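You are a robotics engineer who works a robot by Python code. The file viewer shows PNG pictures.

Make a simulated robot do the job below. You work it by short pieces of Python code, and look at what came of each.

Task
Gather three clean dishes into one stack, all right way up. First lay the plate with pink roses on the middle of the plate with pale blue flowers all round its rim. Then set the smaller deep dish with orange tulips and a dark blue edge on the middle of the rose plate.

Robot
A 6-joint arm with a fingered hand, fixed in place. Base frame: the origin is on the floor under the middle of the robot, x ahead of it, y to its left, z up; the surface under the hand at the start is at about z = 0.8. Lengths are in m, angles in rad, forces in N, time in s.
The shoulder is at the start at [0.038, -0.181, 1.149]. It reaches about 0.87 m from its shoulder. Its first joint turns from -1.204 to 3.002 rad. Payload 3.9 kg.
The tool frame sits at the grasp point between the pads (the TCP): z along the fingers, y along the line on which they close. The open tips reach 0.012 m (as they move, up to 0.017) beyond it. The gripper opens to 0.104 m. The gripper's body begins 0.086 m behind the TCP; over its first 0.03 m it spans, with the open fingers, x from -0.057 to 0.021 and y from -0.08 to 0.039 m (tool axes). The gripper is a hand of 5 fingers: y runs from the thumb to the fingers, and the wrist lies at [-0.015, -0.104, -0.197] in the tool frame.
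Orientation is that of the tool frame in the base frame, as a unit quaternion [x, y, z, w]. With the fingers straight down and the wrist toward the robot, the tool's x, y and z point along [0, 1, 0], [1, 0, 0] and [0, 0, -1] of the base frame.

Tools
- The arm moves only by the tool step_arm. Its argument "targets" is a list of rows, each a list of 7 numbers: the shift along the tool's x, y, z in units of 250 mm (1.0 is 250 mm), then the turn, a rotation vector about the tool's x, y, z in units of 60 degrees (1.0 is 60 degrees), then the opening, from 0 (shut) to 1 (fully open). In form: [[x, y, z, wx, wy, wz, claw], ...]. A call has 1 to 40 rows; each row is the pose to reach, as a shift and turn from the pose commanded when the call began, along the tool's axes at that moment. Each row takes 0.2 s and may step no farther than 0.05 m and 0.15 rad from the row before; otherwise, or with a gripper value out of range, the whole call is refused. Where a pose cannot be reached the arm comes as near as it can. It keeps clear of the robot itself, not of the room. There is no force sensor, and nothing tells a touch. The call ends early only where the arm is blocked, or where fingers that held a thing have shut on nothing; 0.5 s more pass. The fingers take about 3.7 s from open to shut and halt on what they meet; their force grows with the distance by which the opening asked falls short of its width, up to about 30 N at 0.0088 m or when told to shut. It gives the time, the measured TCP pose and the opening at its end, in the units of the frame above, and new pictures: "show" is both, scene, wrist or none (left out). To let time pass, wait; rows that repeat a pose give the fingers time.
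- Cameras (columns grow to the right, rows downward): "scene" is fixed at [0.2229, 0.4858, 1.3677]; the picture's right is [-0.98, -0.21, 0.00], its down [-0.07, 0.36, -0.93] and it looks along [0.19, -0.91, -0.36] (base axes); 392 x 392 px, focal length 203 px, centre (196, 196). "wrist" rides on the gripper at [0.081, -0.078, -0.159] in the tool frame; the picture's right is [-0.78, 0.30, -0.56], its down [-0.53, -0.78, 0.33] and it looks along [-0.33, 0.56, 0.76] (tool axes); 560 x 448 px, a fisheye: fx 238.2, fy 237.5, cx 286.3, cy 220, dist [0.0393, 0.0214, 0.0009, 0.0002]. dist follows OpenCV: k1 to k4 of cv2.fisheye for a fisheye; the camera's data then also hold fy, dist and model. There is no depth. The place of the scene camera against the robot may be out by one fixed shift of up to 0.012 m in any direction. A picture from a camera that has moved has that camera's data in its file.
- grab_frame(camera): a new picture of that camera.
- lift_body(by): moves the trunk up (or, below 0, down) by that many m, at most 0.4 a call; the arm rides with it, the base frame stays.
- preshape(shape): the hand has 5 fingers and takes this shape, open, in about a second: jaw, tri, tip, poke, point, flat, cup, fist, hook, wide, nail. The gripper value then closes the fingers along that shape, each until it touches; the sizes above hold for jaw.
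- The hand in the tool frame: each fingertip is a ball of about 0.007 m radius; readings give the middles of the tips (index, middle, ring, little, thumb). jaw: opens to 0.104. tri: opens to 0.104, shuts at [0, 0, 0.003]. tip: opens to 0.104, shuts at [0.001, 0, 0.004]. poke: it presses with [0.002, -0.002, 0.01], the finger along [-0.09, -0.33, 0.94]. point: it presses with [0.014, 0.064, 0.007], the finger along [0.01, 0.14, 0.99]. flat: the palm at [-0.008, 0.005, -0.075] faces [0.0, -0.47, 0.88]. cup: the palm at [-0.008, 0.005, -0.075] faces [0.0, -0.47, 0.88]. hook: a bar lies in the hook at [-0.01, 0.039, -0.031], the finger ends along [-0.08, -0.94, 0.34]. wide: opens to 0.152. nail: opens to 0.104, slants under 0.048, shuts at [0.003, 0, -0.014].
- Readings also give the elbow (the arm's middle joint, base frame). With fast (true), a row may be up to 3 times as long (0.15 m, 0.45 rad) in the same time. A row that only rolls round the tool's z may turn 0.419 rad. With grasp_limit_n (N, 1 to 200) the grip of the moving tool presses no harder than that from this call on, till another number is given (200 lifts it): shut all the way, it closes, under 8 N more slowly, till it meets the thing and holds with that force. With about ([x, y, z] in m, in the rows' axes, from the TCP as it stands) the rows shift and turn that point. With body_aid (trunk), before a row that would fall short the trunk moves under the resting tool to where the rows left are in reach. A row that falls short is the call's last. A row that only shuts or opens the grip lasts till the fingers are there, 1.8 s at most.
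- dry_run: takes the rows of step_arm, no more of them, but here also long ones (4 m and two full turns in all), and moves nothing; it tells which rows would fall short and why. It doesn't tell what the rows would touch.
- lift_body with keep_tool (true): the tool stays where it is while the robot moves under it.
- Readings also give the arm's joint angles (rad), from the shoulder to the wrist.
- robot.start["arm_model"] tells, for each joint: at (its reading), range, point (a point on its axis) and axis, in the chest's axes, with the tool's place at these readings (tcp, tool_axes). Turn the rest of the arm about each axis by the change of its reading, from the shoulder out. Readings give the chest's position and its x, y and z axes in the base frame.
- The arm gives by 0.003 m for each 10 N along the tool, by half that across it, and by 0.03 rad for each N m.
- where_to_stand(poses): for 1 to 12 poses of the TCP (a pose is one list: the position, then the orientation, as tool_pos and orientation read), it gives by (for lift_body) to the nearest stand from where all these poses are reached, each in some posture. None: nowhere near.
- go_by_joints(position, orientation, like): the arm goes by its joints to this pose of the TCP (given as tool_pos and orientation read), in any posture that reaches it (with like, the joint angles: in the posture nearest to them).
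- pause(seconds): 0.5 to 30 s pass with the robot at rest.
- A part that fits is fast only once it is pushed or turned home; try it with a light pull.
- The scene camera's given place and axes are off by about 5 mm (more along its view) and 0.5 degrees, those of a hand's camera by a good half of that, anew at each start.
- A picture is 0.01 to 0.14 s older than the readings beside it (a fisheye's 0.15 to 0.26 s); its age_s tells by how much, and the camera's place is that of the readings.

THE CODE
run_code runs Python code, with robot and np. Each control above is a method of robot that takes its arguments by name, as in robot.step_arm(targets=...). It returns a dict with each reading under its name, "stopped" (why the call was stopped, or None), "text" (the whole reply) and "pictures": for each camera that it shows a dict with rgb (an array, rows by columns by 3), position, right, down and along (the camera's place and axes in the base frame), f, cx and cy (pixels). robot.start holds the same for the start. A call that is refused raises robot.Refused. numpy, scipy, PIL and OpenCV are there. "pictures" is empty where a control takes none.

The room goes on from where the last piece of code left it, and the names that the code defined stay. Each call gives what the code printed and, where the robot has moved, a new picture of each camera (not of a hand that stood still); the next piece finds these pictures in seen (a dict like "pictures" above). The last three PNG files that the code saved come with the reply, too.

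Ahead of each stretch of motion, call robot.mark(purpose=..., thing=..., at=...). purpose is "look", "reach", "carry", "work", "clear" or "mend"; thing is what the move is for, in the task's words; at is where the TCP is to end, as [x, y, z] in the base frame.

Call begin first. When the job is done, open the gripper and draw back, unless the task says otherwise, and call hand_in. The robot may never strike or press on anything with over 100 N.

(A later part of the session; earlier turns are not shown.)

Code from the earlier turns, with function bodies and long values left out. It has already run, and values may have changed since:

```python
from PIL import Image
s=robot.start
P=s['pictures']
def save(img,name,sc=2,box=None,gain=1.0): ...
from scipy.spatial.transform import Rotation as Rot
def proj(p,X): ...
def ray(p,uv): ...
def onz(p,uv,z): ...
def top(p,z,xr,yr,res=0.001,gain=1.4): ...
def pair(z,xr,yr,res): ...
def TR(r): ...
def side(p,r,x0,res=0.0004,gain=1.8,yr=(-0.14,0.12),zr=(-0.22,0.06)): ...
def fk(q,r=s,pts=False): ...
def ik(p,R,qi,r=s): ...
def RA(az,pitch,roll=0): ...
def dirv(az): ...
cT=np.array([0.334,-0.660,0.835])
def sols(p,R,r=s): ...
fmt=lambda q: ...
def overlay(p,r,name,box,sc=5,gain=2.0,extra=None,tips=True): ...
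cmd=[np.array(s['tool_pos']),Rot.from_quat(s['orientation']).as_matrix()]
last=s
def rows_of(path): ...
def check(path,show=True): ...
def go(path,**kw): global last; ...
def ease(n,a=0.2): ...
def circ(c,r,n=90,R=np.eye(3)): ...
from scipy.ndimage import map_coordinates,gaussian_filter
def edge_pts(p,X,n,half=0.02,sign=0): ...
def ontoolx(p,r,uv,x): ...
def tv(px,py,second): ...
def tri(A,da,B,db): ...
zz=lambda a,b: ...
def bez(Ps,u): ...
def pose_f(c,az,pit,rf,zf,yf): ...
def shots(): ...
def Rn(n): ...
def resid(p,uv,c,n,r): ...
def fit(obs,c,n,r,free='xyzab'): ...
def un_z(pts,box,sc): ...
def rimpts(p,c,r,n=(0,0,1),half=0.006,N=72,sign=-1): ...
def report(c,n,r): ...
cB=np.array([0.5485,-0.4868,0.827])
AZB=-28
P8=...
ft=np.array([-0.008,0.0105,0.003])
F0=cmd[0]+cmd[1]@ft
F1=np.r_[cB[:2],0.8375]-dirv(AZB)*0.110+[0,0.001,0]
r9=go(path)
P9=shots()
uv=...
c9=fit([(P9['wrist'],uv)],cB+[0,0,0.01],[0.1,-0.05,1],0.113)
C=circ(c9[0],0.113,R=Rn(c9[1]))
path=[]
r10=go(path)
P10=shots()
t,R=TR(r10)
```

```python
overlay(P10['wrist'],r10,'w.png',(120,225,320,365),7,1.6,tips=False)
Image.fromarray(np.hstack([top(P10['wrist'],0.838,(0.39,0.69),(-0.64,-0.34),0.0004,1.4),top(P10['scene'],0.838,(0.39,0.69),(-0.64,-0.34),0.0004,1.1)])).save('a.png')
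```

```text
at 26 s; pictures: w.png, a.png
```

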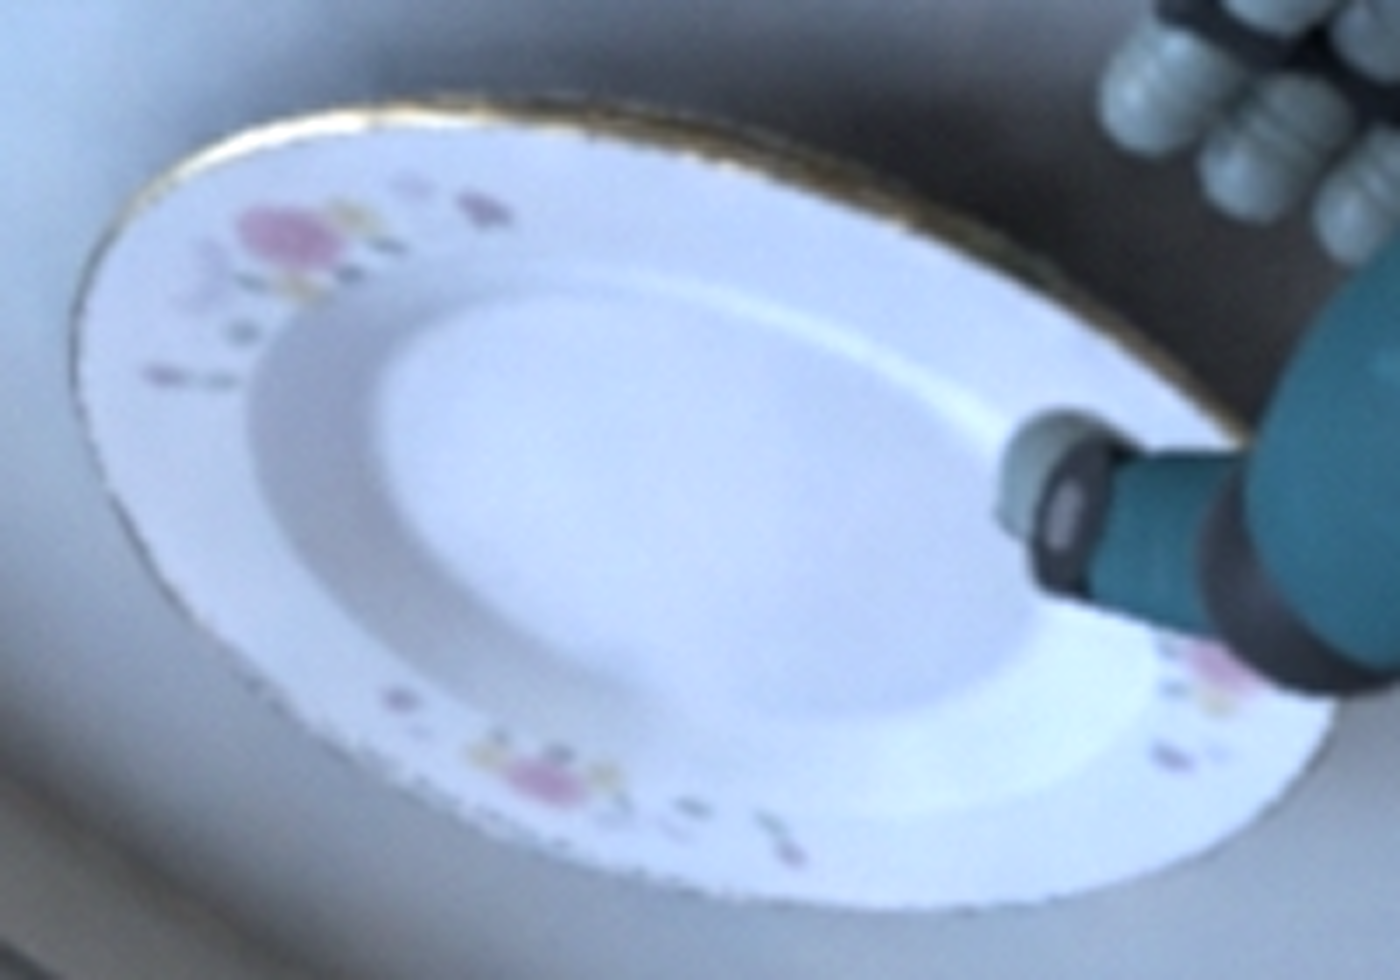

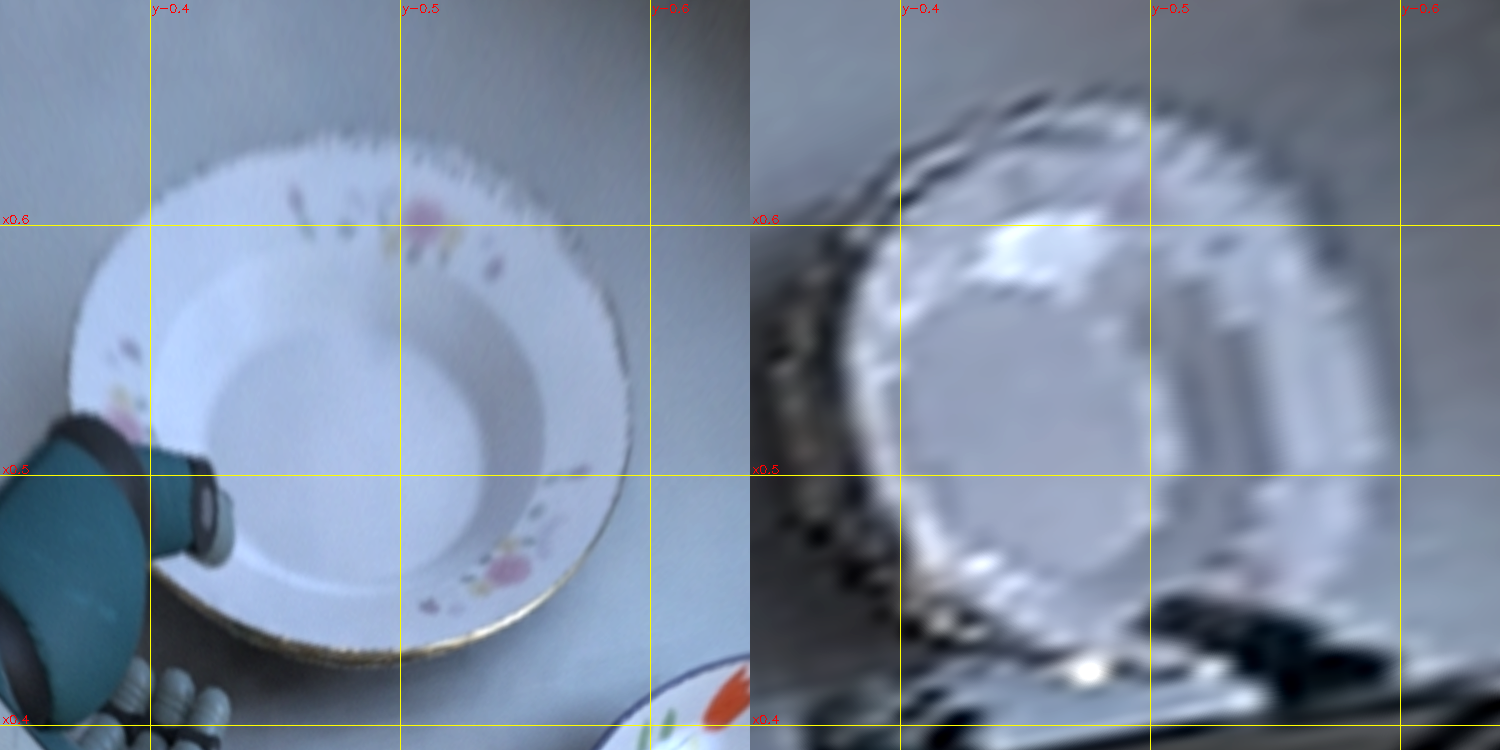

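```python
B=(120,225)
uvr=un_z([(70,350),(88,265),(135,198),(200,150),(290,117),(400,105),(500,108),(620,125),(750,158),(900,208),(1000,258),(1100,320),(1200,395),(1338,715),(1295,785),(1200,860),(1080,898),(950,911),(830,903),(190,620),(130,530),(88,440)],B,7)
uvb=un_z([(450,93),(560,92),(660,104),(760,128),(850,160),(950,205),(1040,258)],B,7)
us=un_z([(202,460),(250,508),(330,529),(420,531),(500,519),(570,494),(632,450),(420,337),(500,343),(570,362)],(140,180),11)
c10=fit([(P10['wrist'],uvr)],cB+[-0.015,0,0.01],[0.1,-0.05,1],0.113);print(c10)
c10b=fit([(P10['wrist'],uvr),(P10['scene'],us)],cB+[-0.015,0,0.01],[0.1,-0.05,1],0.113);print(c10b)
for c in(c10,c10b):
    print('offset along, left',(c[0]-cB)@dirv(AZB),(c[0]-cB)@dirv(AZB+90),'tilt',np.degrees(np.arccos(c[1][2])))
    C=circ(c[0],0.113,R=Rn(c[1]));k=np.argmin((C-cB)@dirv(AZB));print(C[:,2].min(),C[:,2].max(),'near edge',C[k],(cB-C[k])@dirv(AZB))
print('blue near edge r',np.linalg.norm((onz(P10['wrist'],uvb,0.826)-cB)[:,:2],axis=1))
a=overlay(P['scene'],s,None,(150,200,205,240),14,1.2,tips=False);b=overlay(P10['scene'],r10,None,(150,200,205,240),14,1.2,[circ(c10[0],0.113,R=Rn(c10[1]))],tips=False)
Image.fromarray(np.vstack([a,b])).save('a.png')
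```

```text
(array([ 0.5326, -0.4823,  0.8394]), array([ 0.0653, -0.0418,  0.997 ]), np.float64(0.113), np.float64(0.38335716555752913))
(array([ 0.5327, -0.4823,  0.8393]), array([ 0.0645, -0.0412,  0.9971]), np.float64(0.113), np.float64(0.4149161372278135))
offset along, left -0.01611198245993291 -0.003482488674735342 tilt 4.448696129195363
0.8305979645723525 0.8481268982563808 near edge [ 0.4332 -0.4294  0.8481] 0.12877375690875922
offset along, left -0.01606287749119873 -0.003461542893195453 tilt 4.3928427500424805
0.8306793526077074 0.8479888395269128 near edge [ 0.4332 -0.4294  0.848 ] 0.12873303056751786
blue near edge r [0.1157 0.1163 0.1166 0.1165 0.1161 0.1158 0.1153]
at 26 s; pictures: a.png
```

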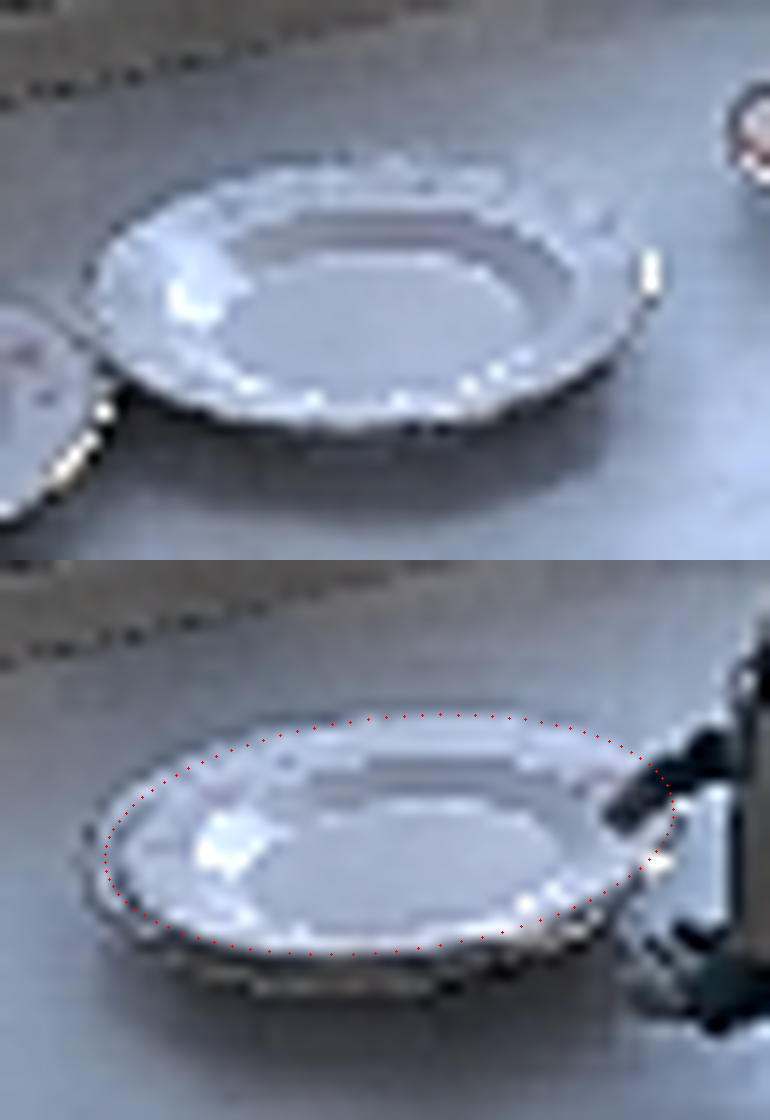

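```python
path=[];w=0.034
for rr,z in((0.150,0.8435),(0.144,0.848),(0.138,0.849),(0.133,0.8472),(0.128,0.8435),(0.124,0.8405),(0.1212,0.8388),(0.1208,0.8385)):
    R=RA(AZB,28,-1);F=np.r_[cB[:2],z]-dirv(AZB)*rr+dirv(AZB+90)*0.0005
    path.append((F-R@np.array([-0.008,0.0065+w/2,0.003]),R,w/0.104))
check(path,False)
robot.mark(purpose='work',thing='plate with pink roses',at=[float(v) for v in path[-1][0]])
r11=go(path)
P11=shots()
t,R=TR(r11);print(np.array(r11['fingertips'])@R.T+t)
overlay(P11['wrist'],r11,'w.png',(115,205,345,375),6,1.5,[circ(cB+[0,0,0.009],0.113)])
overlay(P11['scene'],r11,'s.png',(150,200,215,245),14,1.2,[circ(cB+[0,0,0.009],0.113)],tips=False)
```

```text
every row is in reach
fingertips at the last pose, as now bent (base frame): [[0.435, -0.443, 0.837], [0.444, -0.429, 0.837], [0.447, -0.413, 0.837], [0.445, -0.393, 0.842], [0.458, -0.448, 0.881]]
t: 27.7
tool_pos: [0.4448, -0.4398, 0.8601]
orientation: [-0.448, 0.731, -0.445, 0.259]
width: 0.0351
shape: jaw
fingertips: [[0.0061, 0.0239, 0.0025], [-0.0115, 0.0237, 0.004], [-0.0264, 0.0251, 0.0003], [-0.043, 0.0258, -0.0121], [-0.0006, -0.025, 0.0027]]
joint angles: [0.07, 0.845, 0.0, 2.227, 0.559, -1.714, -2.251]
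elbow: [0.0597, -0.4301, 0.9273]
joints allow a turn about the tool's z of: [0.175, -0.349]
trunk travel left (down, up): [-0.257, 0.2]
chest position: [-0.0012, -0.0037, 1.1519]
chest axes: [[0.9943, 0.0003, -0.1066], [0.0, 1.0, 0.0033], [0.1066, -0.0033, 0.9943]]
stopped None
err [-0.0012  0.0005 -0.0007] [-0.0317  0.2618 -0.1625]
[[ 0.4338 -0.4414  0.838 ]
 [ 0.4432 -0.4265  0.8371]
 [ 0.4466 -0.4115  0.8373]
 [ 0.4444 -0.3914  0.8422]
 [ 0.4578 -0.4455  0.8809]]
at 28 s; pictures: scene, wrist, w.png, s.png
```

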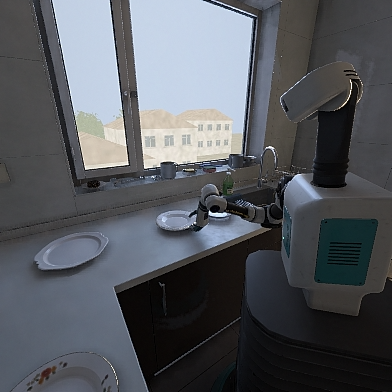

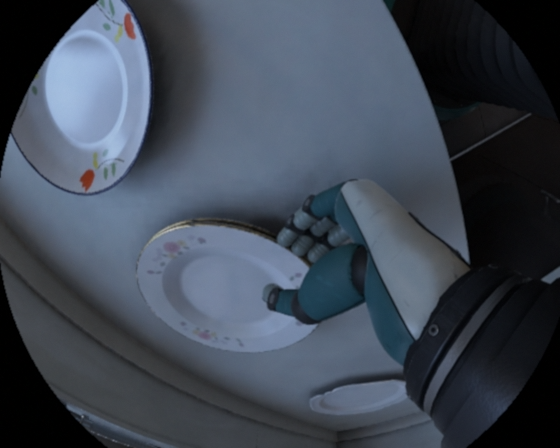

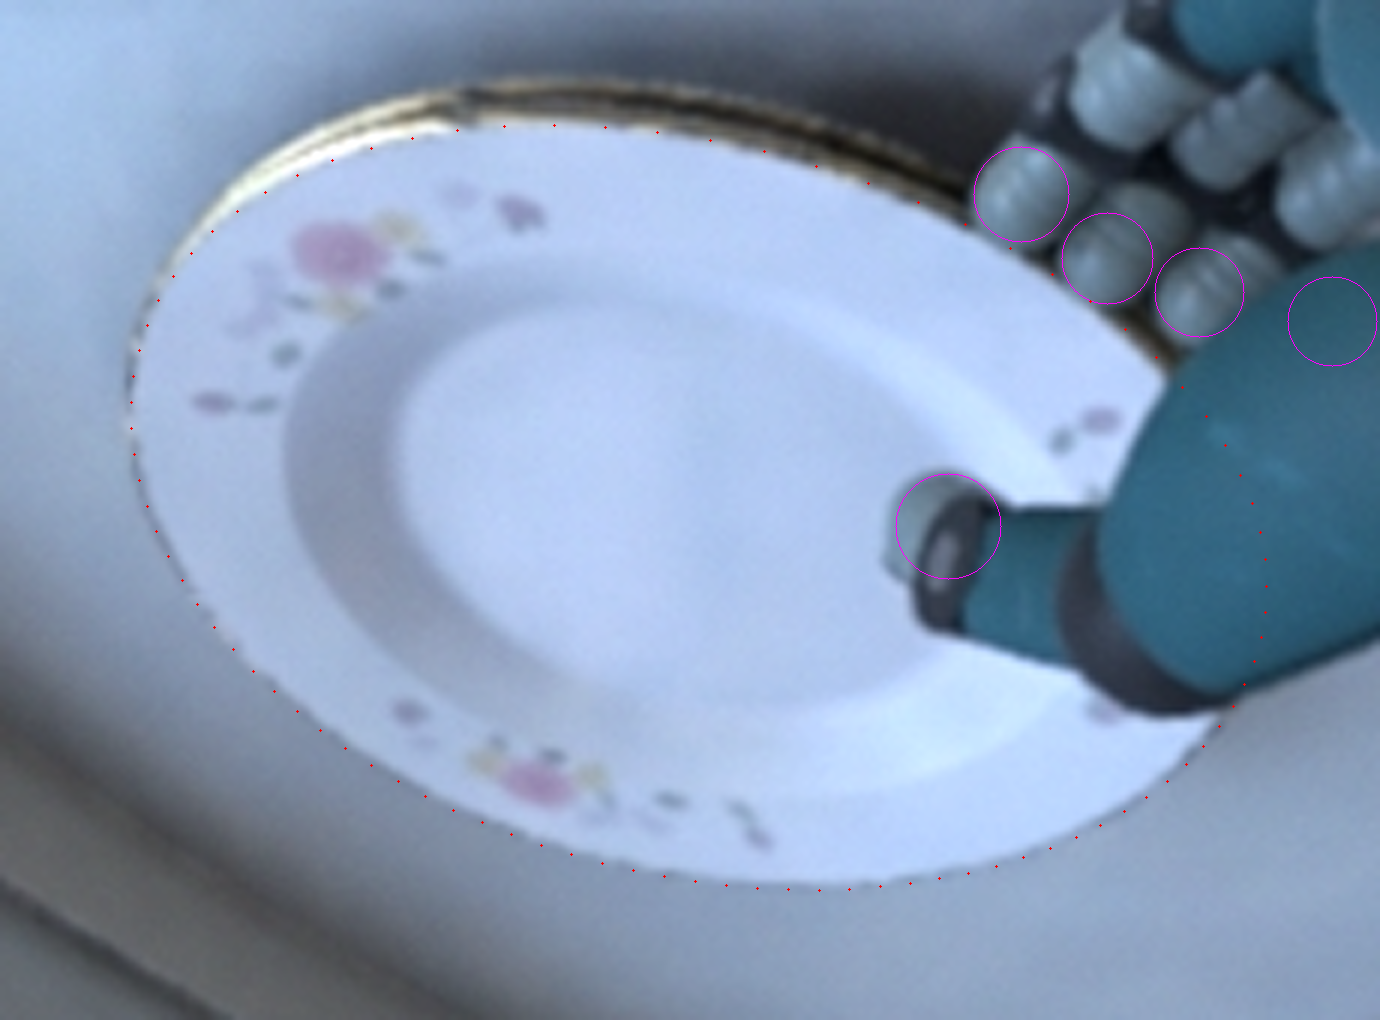

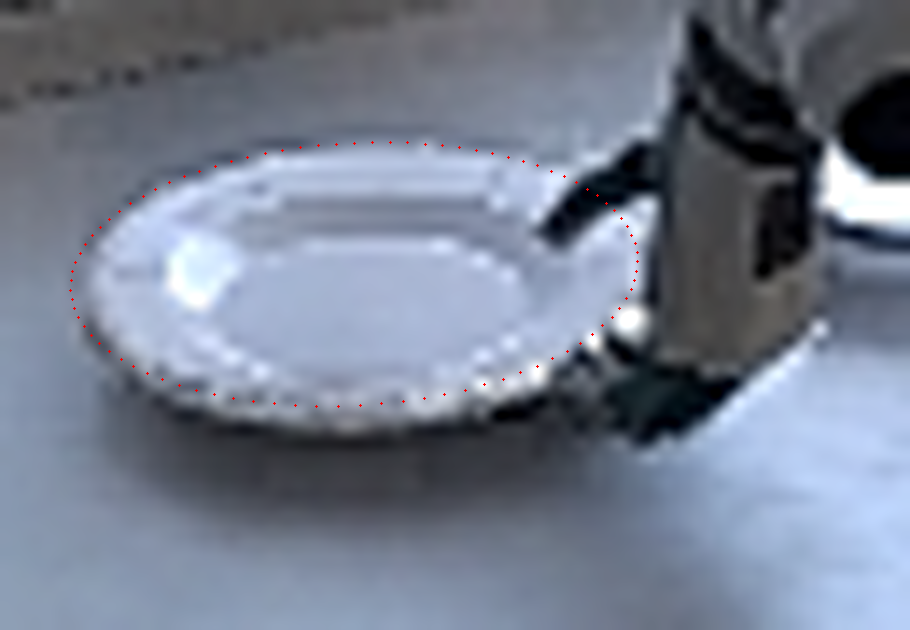

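```python
B=(115,205)
uvr=un_z([(126,400),(143,315),(200,228),(280,163),(380,122),(480,108),(600,110),(720,130),(840,163),(940,205),(1165,345),(1232,705),(1180,772),(1090,830),(980,869),(850,886),(720,881),(600,860),(480,818),(360,752),(260,672),(185,580),(140,490)],B,6)
uvb=un_z([(260,158),(340,112),(440,84),(550,75),(660,82),(780,105),(880,140),(950,173)],B,6)
c11=fit([(P11['wrist'],uvr)],cB+[0,0,0.008],[0,0,1],0.113);print(c11,np.degrees(np.arccos(c11[1][2])))
print('blue near edge r from rose centre',np.linalg.norm((onz(P11['wrist'],uvb,0.8255)-c11[0])[:,:2],axis=1))
def darkpts(p,c,r,n=(0,0,1),half=0.008,N=72):
    g=gaussian_filter(p['rgb'][...,:2].astype(float).mean(2),0.5);X=circ(c,r,N,Rn(n));out=[];ts=np.linspace(-half,half,81)
    for x in X:
        uv=proj(p,x+ts[:,None]*(x-c)/r)
        if uv.min()<2 or uv[:,0].max()>g.shape[1]-3 or uv[:,1].max()>g.shape[0]-3: continue
        v=map_coordinates(g,[uv[:,1],uv[:,0]],order=3);k=np.argmin(v)
        if 5<k<75 and v.min()>8 and min(v[0],v[-1])-v[k]>8: out.append(uv[k])
    return np.array(out)
obs=[(p['wrist'],darkpts(p['wrist'],cT,0.099)) for p in(P,P8,P9,P10,P11)]
print([len(o[1]) for o in obs])
ft_=fit(obs,cT,[0,0,1],0.099,'xyzr');print(ft_)
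for o in obs: print(fit([o],ft_[0],[0,0,1],ft_[2],'xyz'))
Image.fromarray(np.hstack([top(p['wrist'],ft_[0][2],(0.22,0.46),(-0.78,-0.54),0.0005,1.3) for p in(P,P10,P11)])).save('a.png')
```

```text
(array([ 0.5457, -0.4877,  0.8365]), array([-0.0006, -0.0127,  0.9999]), np.float64(0.113), np.float64(0.48116690090687775)) 0.7275872647108572
blue near edge r from rose centre [0.1132 0.1133 0.1129 0.1124 0.112  0.1119 0.1113 0.1109]
[46, 33, 34, 34, 31]
(array([ 0.3336, -0.6568,  0.8363]), array([0., 0., 1.]), np.float64(0.09714013521270361), np.float64(0.7193264855314927))
(array([ 0.334 , -0.6527,  0.8397]), array([0., 0., 1.]), np.float64(0.09714013521270361), np.float64(0.3241037970719131))
(array([ 0.3353, -0.6582,  0.8355]), array([0., 0., 1.]), np.float64(0.09714013521270361), np.float64(0.7882338061264398))
(array([ 0.3339, -0.6578,  0.8361]), array([0., 0., 1.]), np.float64(0.09714013521270361), np.float64(0.9979009008299418))
(array([ 0.3339, -0.6573,  0.8349]), array([0., 0., 1.]), np.float64(0.09714013521270361), np.float64(0.1363628852426953))
(array([ 0.3343, -0.6576,  0.8355]), array([0., 0., 1.]), np.float64(0.09714013521270361), np.float64(0.7946425784104263))
at 28 s; pictures: a.png
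```

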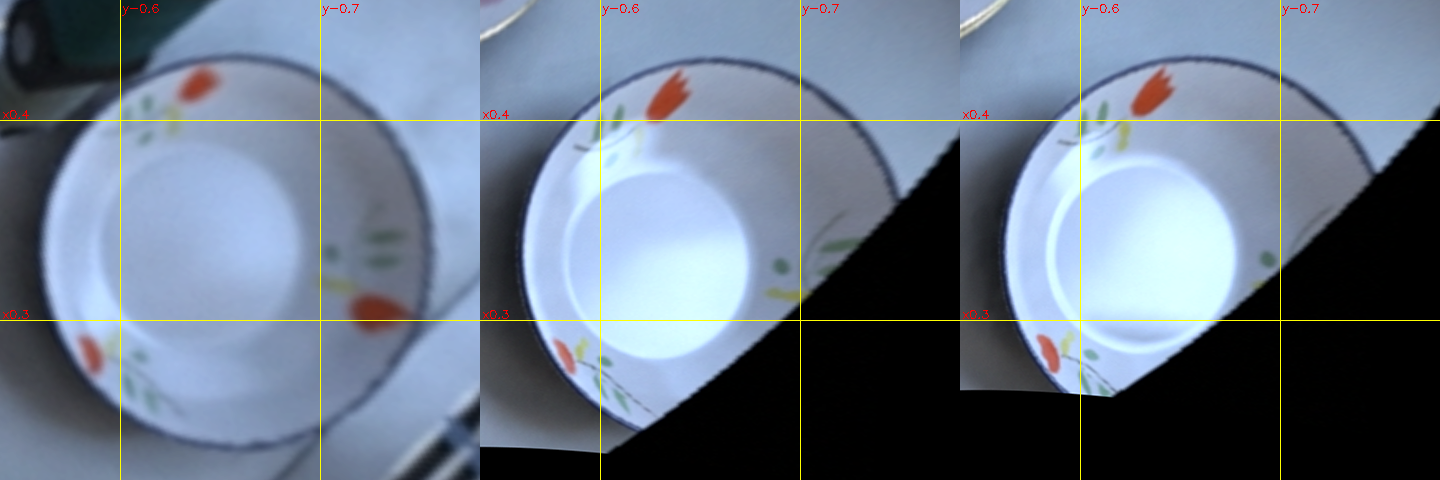

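```python
cS=np.array([0.5465,-0.4873,0.836]);cT=np.array([0.334,-0.6575,0.8358])
tv2=lambda px,py:np.array([0.46-py*0.0005,-0.54-px*0.0005,ft_[0][2]])
o0=P['wrist']['position'];o1=P10['wrist']['position'];print(o1)
for nm,u,v in(('tulip tip',(216,71),(207,74)),('tulip',(198,84),(188,97)),('base',(182,98),(170,118)),('dot',(146,135),(138,162)),('dot2',(331,253),(301,266)),('floor',(200,246),(177,262))):
    X,e=tri(o0,tv2(*u)-o0,o1,tv2(*v)-o1);print(nm,X,e,np.linalg.norm((X-cT)[:2]))
for o,u,rp in((o0,(200,246),0.05),(o1,(177,262),0.0465)):
    d=tv2(*u)-o;k=((cT-o)[:2]@d[:2])/(d[:2]@d[:2]);print('floor',o+k*d,rp*k)
import copy
for dz in(0,0.06,0.12):
  rr_=dict(last);rr_['chest position']=list(np.array(last['chest position'])+[0,0,dz])
  for az in(-90,-100,-110,-120,-135):
    q=np.array([0.2,0.8,0,1.8,0.4,-1.8,-1.3]);out=[]
    for pit,z,rr in((38,0.86,0.135),(38,0.835,0.12),(38,0.835,0.07),(25,0.87,0.07),(10,0.90,0.07)):
        q,e=ik(np.r_[cT[:2],z]-dirv(az)*rr,RA(az,pit),q,rr_);out.append('q1 %.2f q2 %.2f q6 %.2f e%.3f'%(q[0],q[1],q[5],e))
    print(dz,az,' | '.join(out))
```

```text
[ 0.2893 -0.4442  1.0056]
tulip tip [ 0.4255 -0.6491  0.8329] 0.0025457775625174596 0.09190081114170988
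tulip [ 0.4195 -0.6467  0.8252] 0.00042700000638900995 0.0861403823912294
base [ 0.4128 -0.6436  0.8185] 0.0005425621983943238 0.07998280840895462
dot [ 0.3932 -0.6318  0.8104] 0.003883321444749647 0.064514975677747
dot2 [ 0.332  -0.7262  0.812 ] 0.0009749097165177979 0.06875346672749134
floor [ 0.3354 -0.66    0.8078] 0.0009497558991897204 0.002821556727682374
floor [ 0.3353 -0.6576  0.8116] 0.05291332443575743
floor [ 0.3352 -0.6572  0.8098] 0.053752112817921464
0 -90 q1 -0.14 q2 1.44 q6 -1.59 e0.007 | q1 -0.22 q2 1.44 q6 -1.49 e0.005 | q1 -0.22 q2 1.47 q6 -1.43 e0.009 | q1 -0.18 q2 1.39 q6 -1.63 e0.006 | q1 -0.42 q2 1.63 q6 -1.60 e0.000
0 -100 q1 0.21 q2 0.98 q6 -2.01 e0.001 | q1 0.17 q2 0.97 q6 -1.93 e0.000 | q1 0.07 q2 1.16 q6 -1.73 e0.000 | q1 0.19 q2 0.96 q6 -1.98 e0.000 | q1 0.24 q2 0.75 q6 -2.01 e0.010
0 -110 q1 0.32 q2 0.91 q6 -2.01 e0.017 | q1 0.34 q2 0.83 q6 -2.01 e0.006 | q1 0.30 q2 0.95 q6 -1.92 e0.000 | q1 0.31 q2 0.86 q6 -2.01 e0.013 | q1 0.44 q2 0.62 q6 -2.01 e0.017
0 -120 q1 0.46 q2 0.80 q6 -2.01 e0.027 | q1 0.49 q2 0.73 q6 -2.01 e0.012 | q1 0.46 q2 0.84 q6 -1.98 e0.000 | q1 0.53 q2 0.70 q6 -2.01 e0.021 | q1 0.62 q2 0.56 q6 -2.01 e0.017
0 -135 q1 0.88 q2 0.58 q6 -2.01 e0.011 | q1 0.79 q2 0.62 q6 -2.00 e0.000 | q1 0.68 q2 0.74 q6 -1.98 e0.000 | q1 0.83 q2 0.62 q6 -2.01 e0.009 | q1 0.89 q2 0.53 q6 -2.01 e0.005
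0.06 -90 q1 -0.09 q2 1.10 q6 -1.70 e0.000 | q1 -0.08 q2 1.02 q6 -1.67 e0.000 | q1 -0.13 q2 1.16 q6 -1.51 e0.000 | q1 -0.08 q2 1.03 q6 -1.71 e0.000 | q1 0.01 q2 0.80 q6 -1.83 e0.000
0.06 -100 q1 0.18 q2 0.82 q6 -1.94 e0.000 | q1 0.15 q2 0.81 q6 -1.85 e0.000 | q1 0.10 q2 0.95 q6 -1.72 e0.000 | q1 0.16 q2 0.82 q6 -1.87 e0.000 | q1 0.22 q2 0.65 q6 -1.91 e0.000
0.06 -110 q1 0.37 q2 0.69 q6 -2.00 e0.000 | q1 0.33 q2 0.70 q6 -1.91 e0.000 | q1 0.27 q2 0.84 q6 -1.81 e0.000 | q1 0.34 q2 0.71 q6 -1.94 e0.000 | q1 0.39 q2 0.58 q6 -1.95 e0.000
0.06 -120 q1 0.53 q2 0.62 q6 -2.00 e0.000 | q1 0.49 q2 0.63 q6 -1.92 e0.000 | q1 0.42 q2 0.76 q6 -1.85 e0.000 | q1 0.50 q2 0.65 q6 -1.95 e0.000 | q1 0.55 q2 0.53 q6 -1.96 e0.000
0.06 -135 q1 0.79 q2 0.56 q6 -1.91 e0.000 | q1 0.74 q2 0.58 q6 -1.84 e0.000 | q1 0.64 q2 0.69 q6 -1.83 e0.000 | q1 0.74 q2 0.59 q6 -1.91 e0.000 | q1 0.83 q2 0.50 q6 -1.91 e0.000
0.12 -90 q1 -0.03 q2 0.83 q6 -1.71 e0.000 | q1 -0.02 q2 0.79 q6 -1.64 e0.000 | q1 -0.02 q2 0.90 q6 -1.53 e0.000 | q1 -0.02 q2 0.81 q6 -1.64 e0.000 | q1 0.01 q2 0.65 q6 -1.68 e0.000
0.12 -100 q1 0.16 q2 0.69 q6 -1.82 e0.000 | q1 0.15 q2 0.68 q6 -1.73 e0.000 | q1 0.14 q2 0.79 q6 -1.63 e0.000 | q1 0.16 q2 0.69 q6 -1.74 e0.000 | q1 0.19 q2 0.56 q6 -1.76 e0.000
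0.12 -110 q1 0.33 q2 0.61 q6 -1.85 e0.000 | q1 0.32 q2 0.61 q6 -1.77 e0.000 | q1 0.28 q2 0.72 q6 -1.68 e0.000 | q1 0.32 q2 0.63 q6 -1.79 e0.000 | q1 0.36 q2 0.51 q6 -1.80 e0.000
0.12 -120 q1 0.50 q2 0.56 q6 -1.84 e0.000 | q1 0.48 q2 0.56 q6 -1.76 e0.000 | q1 0.42 q2 0.67 q6 -1.70 e0.000 | q1 0.48 q2 0.58 q6 -1.80 e0.000 | q1 0.53 q2 0.48 q6 -1.81 e0.000
0.12 -135 q1 0.77 q2 0.52 q6 -1.73 e0.000 | q1 0.76 q2 0.53 q6 -1.65 e0.000 | q1 0.66 q2 0.62 q6 -1.66 e0.000 | q1 0.75 q2 0.54 q6 -1.73 e0.000 | q1 0.85 q2 0.46 q6 -1.73 e0.000
at 28 s; pictures: none, as the robot has not moved
```

```python
for dz in(0.08,0.12,0.16):
  rr_=dict(last);rr_['chest position']=list(np.array(last['chest position'])+[0,0,dz])
  for az in(-70,-80,-90,-100):
    q=np.array([0.2,0.8,0,1.8,0.4,-1.8,-1.3]);out=[]
    for pit,z,rr in((45,0.87,0.125),(45,0.825,0.082),(27,0.89,0.082)):
        q,e=ik(np.r_[cT[:2],z]-dirv(az)*rr,RA(az,pit),q,rr_);out.append('q1 %.2f q2 %.2f q5 %.2f q6 %.2f e%.3f'%(q[0],q[1],q[4],q[5],e))
    print('T',dz,az,' | '.join(out))
  for az in(-30,-45,-60,-75,-90):
    q=np.array([0.3,0.4,0,1.8,0.2,-1.8,-2.1]);out=[]
    for pit,z,rr in((27,0.90,0.085),(42,0.86,0.085),(42,0.89,0.14)):
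        q,e=ik(np.r_[cS[:2],z]-dirv(az)*rr,RA(az,pit),q,rr_);out.append('q1 %.2f q2 %.2f q5 %.2f q6 %.2f e%.3f'%(q[0],q[1],q[4],q[5],e))
    print('S',dz,az,' | '.join(out))
  q,e=ik(cmd[0]-dirv(AZB)*0.02,RA(-35,28),np.array(last['joint angles']),rr_);print('keep',fmt(q),e)
pz=lambda c,az,pit,z,rr:[float(v) for v in np.r_[np.r_[c[:2],z]-dirv(az)*rr,Rot.from_matrix(RA(az,pit)).as_quat()]]
print(robot.where_to_stand(poses=[pz(cT,-90,45,0.87,0.125),pz(cT,-90,45,0.825,0.082),pz(cT,-90,27,0.89,0.082),pz(cS,-75,27,0.9,0.085),pz(cS,-75,42,0.86,0.085),pz(cS,-75,42,0.89,0.14)])['text'])
```

```text
T 0.08 -70 q1 -0.38 q2 1.45 q5 1.11 q6 -1.35 e0.039 | q1 -0.50 q2 1.48 q5 1.14 q6 -1.08 e0.017 | q1 -0.45 q2 1.35 q5 0.64 q6 -1.42 e0.033
T 0.08 -80 q1 -0.35 q2 1.46 q5 1.14 q6 -1.32 e0.019 | q1 -0.47 q2 1.48 q5 1.15 q6 -1.08 e0.001 | q1 -0.39 q2 1.37 q5 0.72 q6 -1.43 e0.012
T 0.08 -90 q1 -0.22 q2 1.34 q5 1.10 q6 -1.42 e0.000 | q1 -0.09 q2 1.10 q5 0.94 q6 -1.49 e0.000 | q1 -0.08 q2 1.04 q5 0.58 q6 -1.72 e0.000
T 0.08 -100 q1 0.12 q2 0.97 q5 0.86 q6 -1.78 e0.000 | q1 0.10 q2 0.95 q5 0.81 q6 -1.64 e0.000 | q1 0.17 q2 0.82 q5 0.38 q6 -1.90 e0.000
S 0.08 -30 q1 0.16 q2 0.62 q5 0.36 q6 -1.66 e0.000 | q1 0.30 q2 0.57 q5 0.50 q6 -1.84 e0.000 | q1 0.15 q2 0.70 q5 0.64 q6 -1.90 e0.000
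S 0.08 -45 q1 0.33 q2 0.34 q5 0.02 q6 -1.81 e0.000 | q1 0.42 q2 0.40 q5 0.28 q6 -1.91 e0.000 | q1 0.30 q2 0.39 q5 0.29 q6 -2.01 e0.012
S 0.08 -60 q1 0.48 q2 0.18 q5 -0.22 q6 -1.84 e0.000 | q1 0.54 q2 0.28 q5 0.11 q6 -1.92 e0.000 | q1 0.47 q2 0.16 q5 -0.04 q6 -2.01 e0.015
S 0.08 -75 q1 0.63 q2 0.11 q5 -0.35 q6 -1.84 e0.000 | q1 0.67 q2 0.21 q5 -0.00 q6 -1.90 e0.000 | q1 0.64 q2 0.08 q5 -0.14 q6 -2.01 e0.006
S 0.08 -90 q1 0.81 q2 0.08 q5 -0.40 q6 -1.82 e0.000 | q1 0.81 q2 0.18 q5 -0.06 q6 -1.84 e0.000 | q1 0.82 q2 0.07 q5 -0.15 q6 -1.95 e0.000
keep  0.00  0.56  2.10  0.26 -1.63 -2.31 1.8322082882441002e-08
T 0.12 -70 q1 -0.51 q2 1.44 q5 1.03 q6 -1.18 e0.024 | q1 -0.47 q2 1.32 q5 1.02 q6 -1.07 e0.000 | q1 -0.56 q2 1.36 q5 0.58 q6 -1.24 e0.017
T 0.12 -80 q1 -0.47 q2 1.45 q5 1.07 q6 -1.16 e0.005 | q1 -0.20 q2 1.08 q5 0.89 q6 -1.35 e0.000 | q1 -0.35 q2 1.18 q5 0.59 q6 -1.42 e0.000
T 0.12 -90 q1 -0.09 q2 1.04 q5 0.88 q6 -1.58 e0.000 | q1 -0.02 q2 0.93 q5 0.79 q6 -1.51 e0.000 | q1 -0.04 q2 0.87 q5 0.42 q6 -1.70 e0.000
T 0.12 -100 q1 0.12 q2 0.86 q5 0.73 q6 -1.75 e0.000 | q1 0.13 q2 0.83 q5 0.70 q6 -1.60 e0.000 | q1 0.16 q2 0.73 q5 0.29 q6 -1.81 e0.000
S 0.12 -30 q1 0.12 q2 0.55 q5 0.29 q6 -1.57 e0.000 | q1 0.27 q2 0.52 q5 0.43 q6 -1.74 e0.000 | q1 0.11 q2 0.61 q5 0.53 q6 -1.82 e0.000
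S 0.12 -45 q1 0.28 q2 0.31 q5 -0.00 q6 -1.69 e0.000 | q1 0.38 q2 0.37 q5 0.24 q6 -1.80 e0.000 | q1 0.29 q2 0.33 q5 0.21 q6 -1.96 e0.000
S 0.12 -60 q1 0.43 q2 0.17 q5 -0.22 q6 -1.72 e0.000 | q1 0.50 q2 0.26 q5 0.09 q6 -1.81 e0.000 | q1 0.45 q2 0.16 q5 -0.01 q6 -1.97 e0.000
S 0.12 -75 q1 0.59 q2 0.10 q5 -0.35 q6 -1.74 e0.000 | q1 0.63 q2 0.20 q5 -0.01 q6 -1.79 e0.000 | q1 0.60 q2 0.09 q5 -0.11 q6 -1.93 e0.000
S 0.12 -90 q1 0.77 q2 0.08 q5 -0.40 q6 -1.72 e0.000 | q1 0.79 q2 0.17 q5 -0.06 q6 -1.73 e0.000 | q1 0.78 q2 0.06 q5 -0.15 q6 -1.85 e0.000
keep -0.02  0.49  2.00  0.19 -1.52 -2.36 1.0904337616338821e-13
T 0.16 -70 q1 -0.62 q2 1.44 q5 0.97 q6 -1.00 e0.006 | q1 -0.26 q2 1.01 q5 0.83 q6 -1.24 e0.000 | q1 -0.55 q2 1.22 q5 0.50 q6 -1.17 e0.000
T 0.16 -80 q1 -0.27 q2 1.07 q5 0.85 q6 -1.39 e0.000 | q1 -0.11 q2 0.90 q5 0.75 q6 -1.38 e0.000 | q1 -0.22 q2 0.91 q5 0.40 q6 -1.47 e0.000
T 0.16 -90 q1 -0.04 q2 0.88 q5 0.73 q6 -1.59 e0.000 | q1 0.03 q2 0.81 q5 0.67 q6 -1.47 e0.000 | q1 -0.01 q2 0.75 q5 0.29 q6 -1.63 e0.000
T 0.16 -100 q1 0.14 q2 0.76 q5 0.62 q6 -1.69 e0.000 | q1 0.17 q2 0.74 q5 0.60 q6 -1.53 e0.000 | q1 0.16 q2 0.65 q5 0.20 q6 -1.71 e0.000
S 0.16 -30 q1 0.10 q2 0.49 q5 0.23 q6 -1.46 e0.000 | q1 0.26 q2 0.47 q5 0.37 q6 -1.63 e0.000 | q1 0.09 q2 0.53 q5 0.43 q6 -1.74 e0.000
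S 0.16 -45 q1 0.25 q2 0.29 q5 -0.03 q6 -1.56 e0.000 | q1 0.36 q2 0.34 q5 0.20 q6 -1.68 e0.000 | q1 0.25 q2 0.30 q5 0.17 q6 -1.84 e0.000
S 0.16 -60 q1 0.40 q2 0.16 q5 -0.23 q6 -1.61 e0.000 | q1 0.48 q2 0.25 q5 0.07 q6 -1.69 e0.000 | q1 0.40 q2 0.15 q5 -0.02 q6 -1.85 e0.000
S 0.16 -75 q1 0.56 q2 0.09 q5 -0.35 q6 -1.63 e0.000 | q1 0.61 q2 0.19 q5 -0.02 q6 -1.67 e0.000 | q1 0.57 q2 0.08 q5 -0.11 q6 -1.82 e0.000
S 0.16 -90 q1 0.76 q2 0.07 q5 -0.40 q6 -1.62 e0.000 | q1 0.78 q2 0.16 q5 -0.07 q6 -1.60 e0.000 | q1 0.76 q2 0.06 q5 -0.15 q6 -1.74 e0.000
keep -0.03  0.42  1.90  0.13 -1.41 -2.40 4.347469223979381e-12
by: 0.1
at 28 s; pictures: scene, wrist
```

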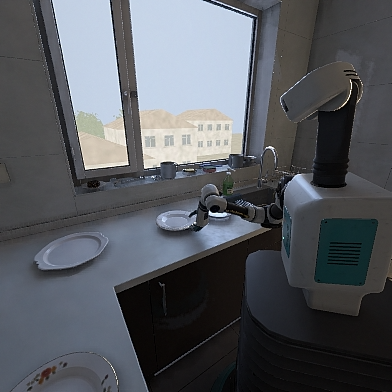

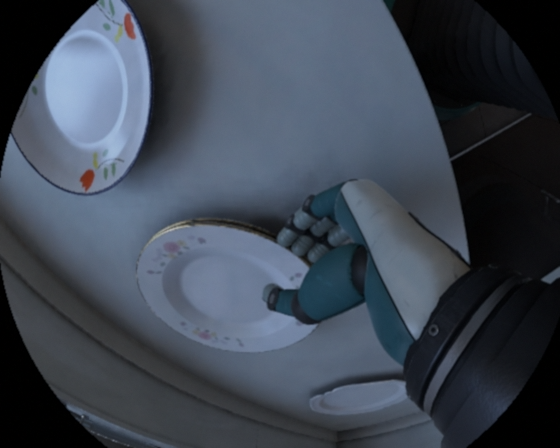

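```python
p0=cmd[0].copy()
path=[(p0-dirv(AZB+25)*0.025*u+np.array([0,0,0.012])*u*u,RA(AZB-7*u,28,-1+u),(0.034-0.011*u)/0.104) for u in ease(4,0.4)]
check(path)
robot.mark(purpose='clear',thing='plate with pink roses',at=[float(v) for v in path[-1][0]])
r12=go(path)
AZT=-95
robot.mark(purpose='reach',thing='deep dish with orange tulips',at=[float(v) for v in np.r_[cT[:2],0.825]-dirv(AZT)*0.083])
r13=robot.lift_body(by=0.14,keep_tool=True);last=r13;print(r13['text'],r13['stopped'])
print(TR(r13)[0]-cmd[0])
```

```text
0 [ 0.4429 -0.4401  0.861 ] d 0.003 r 0.016 c 0.31  0.05  0.88  2.23  0.58 -1.68 -2.21 err 0.0000
1 [ 0.4335 -0.4397  0.8638] d 0.010 r 0.049 c 0.27  0.02  0.91  2.26  0.59 -1.69 -2.13 err 0.0000
2 [ 0.4241 -0.4392  0.87  ] d 0.011 r 0.049 c 0.23 -0.01  0.96  2.29  0.61 -1.69 -2.03 err 0.0000
3 [ 0.421  -0.439   0.8728] d 0.004 r 0.016 c 0.22 -0.02  0.99  2.31  0.63 -1.69 -1.99 err 0.0000
every row is in reach
fingertips at the last pose, as now bent (base frame): [[0.41, -0.44, 0.849], [0.421, -0.427, 0.849], [0.426, -0.412, 0.85], [0.427, -0.392, 0.854], [0.432, -0.449, 0.893]]
t: 28.9
tool_pos: [0.4211, -0.4414, 0.8712]
orientation: [-0.396, 0.759, -0.459, 0.238]
width: 0.0226
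shape: jaw
fingertips: [[0.0055, 0.0185, 0.0037], [-0.0106, 0.0185, 0.004], [-0.0268, 0.0191, 0.0005], [-0.0438, 0.021, -0.012], [-0.0007, -0.0198, 0.0033]]
joint angles: [-0.019, 0.983, 0.0, 2.32, 0.614, -1.698, -1.991]
elbow: [0.0448, -0.4556, 0.9625]
joints allow a turn about the tool's z of: [0.0, -0.175]
trunk travel left (down, up): [-0.257, 0.2]
chest position: [-0.001, -0.004, 1.1519]
chest axes: [[0.9943, 0.0004, -0.1068], [0.0, 1.0, 0.0036], [0.1068, -0.0036, 0.9943]]
stopped None
err [ 0.0001 -0.0024 -0.0016] [ 0.2594  0.0353 -0.1267]
t: 31.6
tool_pos: [0.4208, -0.4407, 0.871]
orientation: [-0.396, 0.759, -0.459, 0.238]
width: 0.0226
shape: jaw
fingertips: [[0.0055, 0.0185, 0.0037], [-0.0106, 0.0185, 0.004], [-0.0268, 0.0191, 0.0005], [-0.0438, 0.021, -0.012], [-0.0009, -0.0205, 0.0035]]
joint angles: [-0.058, 0.457, 0.0, 1.915, 0.168, -1.487, -2.405]
elbow: [0.0207, -0.3262, 0.9915]
trunk travel left (down, up): [-0.397, 0.06]
chest position: [-0.0268, -0.0048, 1.2904]
chest axes: [[0.9999, 0.0, -0.0117], [0.0, 1.0, 0.0031], [0.0117, -0.0031, 0.9999]] None
[-0.0002 -0.0017 -0.0018]
at 32 s; pictures: scene, wrist
```

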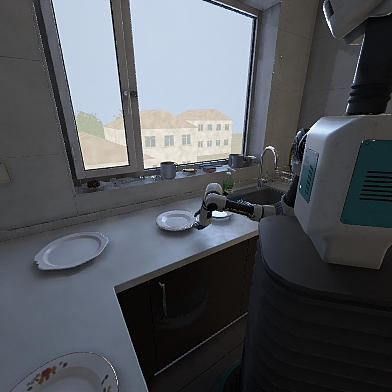

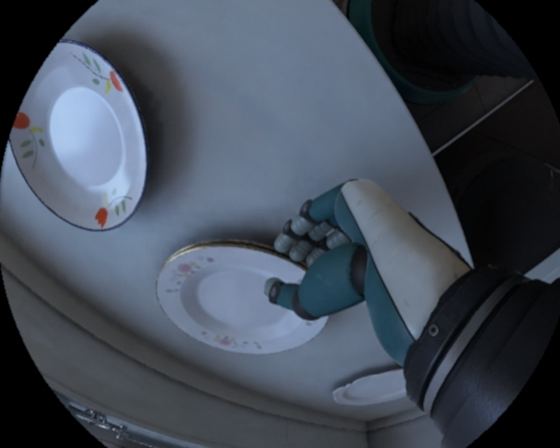

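```python
XO=0.006
pg,Rg=pose_f(cT,AZT,45,0.0932,0.8118,0.0185)
ppre=pg-Rg[:,2]*0.038
print(pg,ppre)
p0=cmd[0].copy();W0=0.023/0.104
path=[]
for u in ease(12,0.25):
    p=bez([p0,p0+[-0.035,-0.02,0.008],ppre-Rg[:,2]*0.035,ppre],u)
    path.append((p,RA(-35+(AZT+35)*u,28+17*u),W0))
check(path)
for az in(-45,-60,-75,-90):
    ext=path+[(pg,Rg,0),(pg+[0,0,0.08],RA(AZT,27),0),(np.r_[cS[:2],0.91]-dirv(az)*0.085,RA(az,27),0),(np.r_[cS[:2],0.858]-dirv(az)*0.085,RA(az,42),0),(np.r_[cS[:2],0.89]-dirv(az)*0.14,RA(az,42),0)]
    print(az,robot.dry_run(targets=rows_of(ext))['text'][:250])
```

```text
[ 0.3353 -0.5743  0.8277] [ 0.3376 -0.5476  0.8546]
0 [ 0.419  -0.4402  0.8732] d 0.002 r 0.020 c 0.22 -0.05  0.46  1.91  0.17 -1.50 -2.39 err 0.0000
1 [ 0.4131 -0.4441  0.8744] d 0.007 r 0.060 c 0.22 -0.04  0.46  1.91  0.17 -1.54 -2.33 err 0.0000
2 [ 0.4028 -0.4523  0.8759] d 0.013 r 0.101 c 0.22 -0.03  0.48  1.91  0.19 -1.59 -2.24 err 0.0000
3 [ 0.3904 -0.4641  0.877 ] d 0.017 r 0.121 c 0.22 -0.03  0.52  1.91  0.23 -1.64 -2.12 err 0.0000
4 [ 0.3783 -0.4774  0.877 ] d 0.018 r 0.121 c 0.22 -0.02  0.56  1.89  0.28 -1.68 -2.00 err 0.0000
5 [ 0.367  -0.4915  0.876 ] d 0.018 r 0.121 c 0.22 -0.02  0.62  1.87  0.36 -1.70 -1.88 err 0.0000
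6 [ 0.3569 -0.5059  0.8737] d 0.018 r 0.121 c 0.22 -0.02  0.67  1.84  0.43 -1.70 -1.76 err 0.0000
7 [ 0.3484 -0.5197  0.8701] d 0.017 r 0.121 c 0.22 -0.01  0.72  1.79  0.51 -1.70 -1.66 err 0.0000
8 [ 0.3421 -0.5324  0.8651] d 0.015 r 0.121 c 0.22  0.01  0.75  1.73  0.57 -1.69 -1.57 err 0.0000
9 [ 0.3388 -0.5415  0.8597] d 0.011 r 0.101 c 0.22  0.03  0.77  1.68  0.61 -1.68 -1.50 err 0.0000
10 [ 0.3378 -0.5462  0.8559] d 0.006 r 0.060 c 0.22  0.05  0.77  1.64  0.63 -1.67 -1.47 err 0.0000
11 [ 0.3376 -0.5476  0.8546] d 0.002 r 0.020 c 0.22  0.06  0.77  1.62  0.64 -1.67 -1.46 err 0.0000
every row is in reach
fingertips at the last pose, as now bent (base frame): [[0.331, -0.54, 0.838], [0.348, -0.54, 0.837], [0.365, -0.539, 0.84], [0.381, -0.531, 0.847], [0.335, -0.566, 0.865]]
-45 every row is in reach
fingertips at the last pose, as now bent (base frame): [[0.436, -0.389, 0.873], [0.448, -0.376, 0.872], [0.457, -0.363, 0.874], [0.461, -0.344, 0.881], [0.458, -0.402, 0.902]]
-60 every row is in reach
fingertips at the last pose, as now bent (base frame): [[0.466, -0.364, 0.873], [0.48, -0.355, 0.872], [0.493, -0.344, 0.875], [0.501, -0.327, 0.881], [0.483, -0.382, 0.902]]
-75 every row is in reach
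fingertips at the last pose, as now bent (base frame): [[0.501, -0.347, 0.873], [0.518, -0.342, 0.872], [0.532, -0.335, 0.875], [0.545, -0.321, 0.881], [0.513, -0.37, 0.902]]
-90 every row is in reach
fingertips at the last pose, as now bent (base frame): [[0.54, -0.341, 0.873], [0.557, -0.34, 0.872], [0.573, -0.337, 0.875], [0.589, -0.327, 0.881], [0.546, -0.366, 0.902]]
at 32 s; pictures: scene, wrist
```

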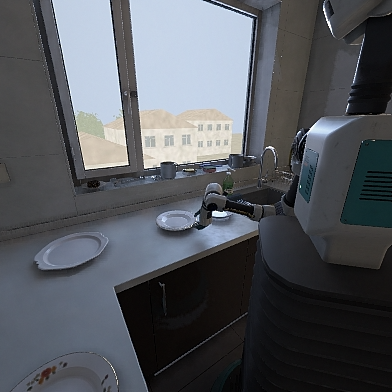

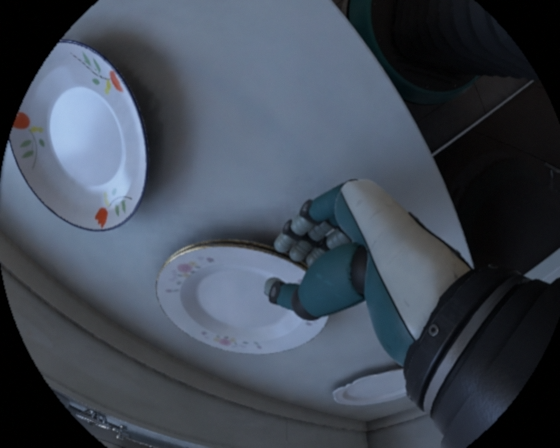

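```python
robot.mark(purpose='reach',thing='deep dish with orange tulips',at=[float(v) for v in pg])
r14=go(path)
P14=shots()
u=darkpts(P14['wrist'],cT,0.0971);print(len(u),fit([(P14['wrist'],u)],cT,[0,0,1],0.0971,'xyz'))
t,R=TR(r14);print(np.array(r14['fingertips'])@R.T+t)
overlay(P14['wrist'],r14,'w.png',(100,170,380,400),5,1.5,[circ(cT,0.0971)])
overlay(P14['scene'],r14,'s.png',(140,160,270,250),7,1.2,[circ(cT,0.0971)])
```

```text
t: 34.6
tool_pos: [0.3369, -0.5487, 0.8553]
orientation: [0.043, 0.923, -0.383, -0.015]
width: 0.0226
shape: jaw
fingertips: [[0.0055, 0.0185, 0.0037], [-0.0106, 0.0185, 0.004], [-0.0268, 0.0191, 0.0005], [-0.0438, 0.021, -0.012], [-0.0009, -0.0205, 0.0035]]
joint angles: [0.04, 0.78, 0.0, 1.648, 0.635, -1.669, -1.438]
elbow: [0.0522, -0.4132, 1.058]
joints allow a turn about the tool's z of: [4.363, -0.698]
trunk travel left (down, up): [-0.397, 0.06]
chest position: [-0.0261, -0.0046, 1.2918]
chest axes: [[0.9999, 0.0, -0.0119], [0.0, 1.0, 0.0038], [0.0119, -0.0038, 0.9999]]
stopped None
err [-0.0007 -0.0011  0.0007] [ 0.059  -0.0638  0.361 ]
64 (array([ 0.334 , -0.6598,  0.8359]), array([0., 0., 1.]), np.float64(0.0971), np.float64(0.5509055308959856))
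[[ 0.3325 -0.5378  0.8396]
 [ 0.3485 -0.5395  0.8394]
 [ 0.3649 -0.5381  0.8416]
 [ 0.3827 -0.5294  0.8491]
 [ 0.3362 -0.5657  0.8673]]
at 35 s; pictures: scene, wrist, w.png, s.png
```

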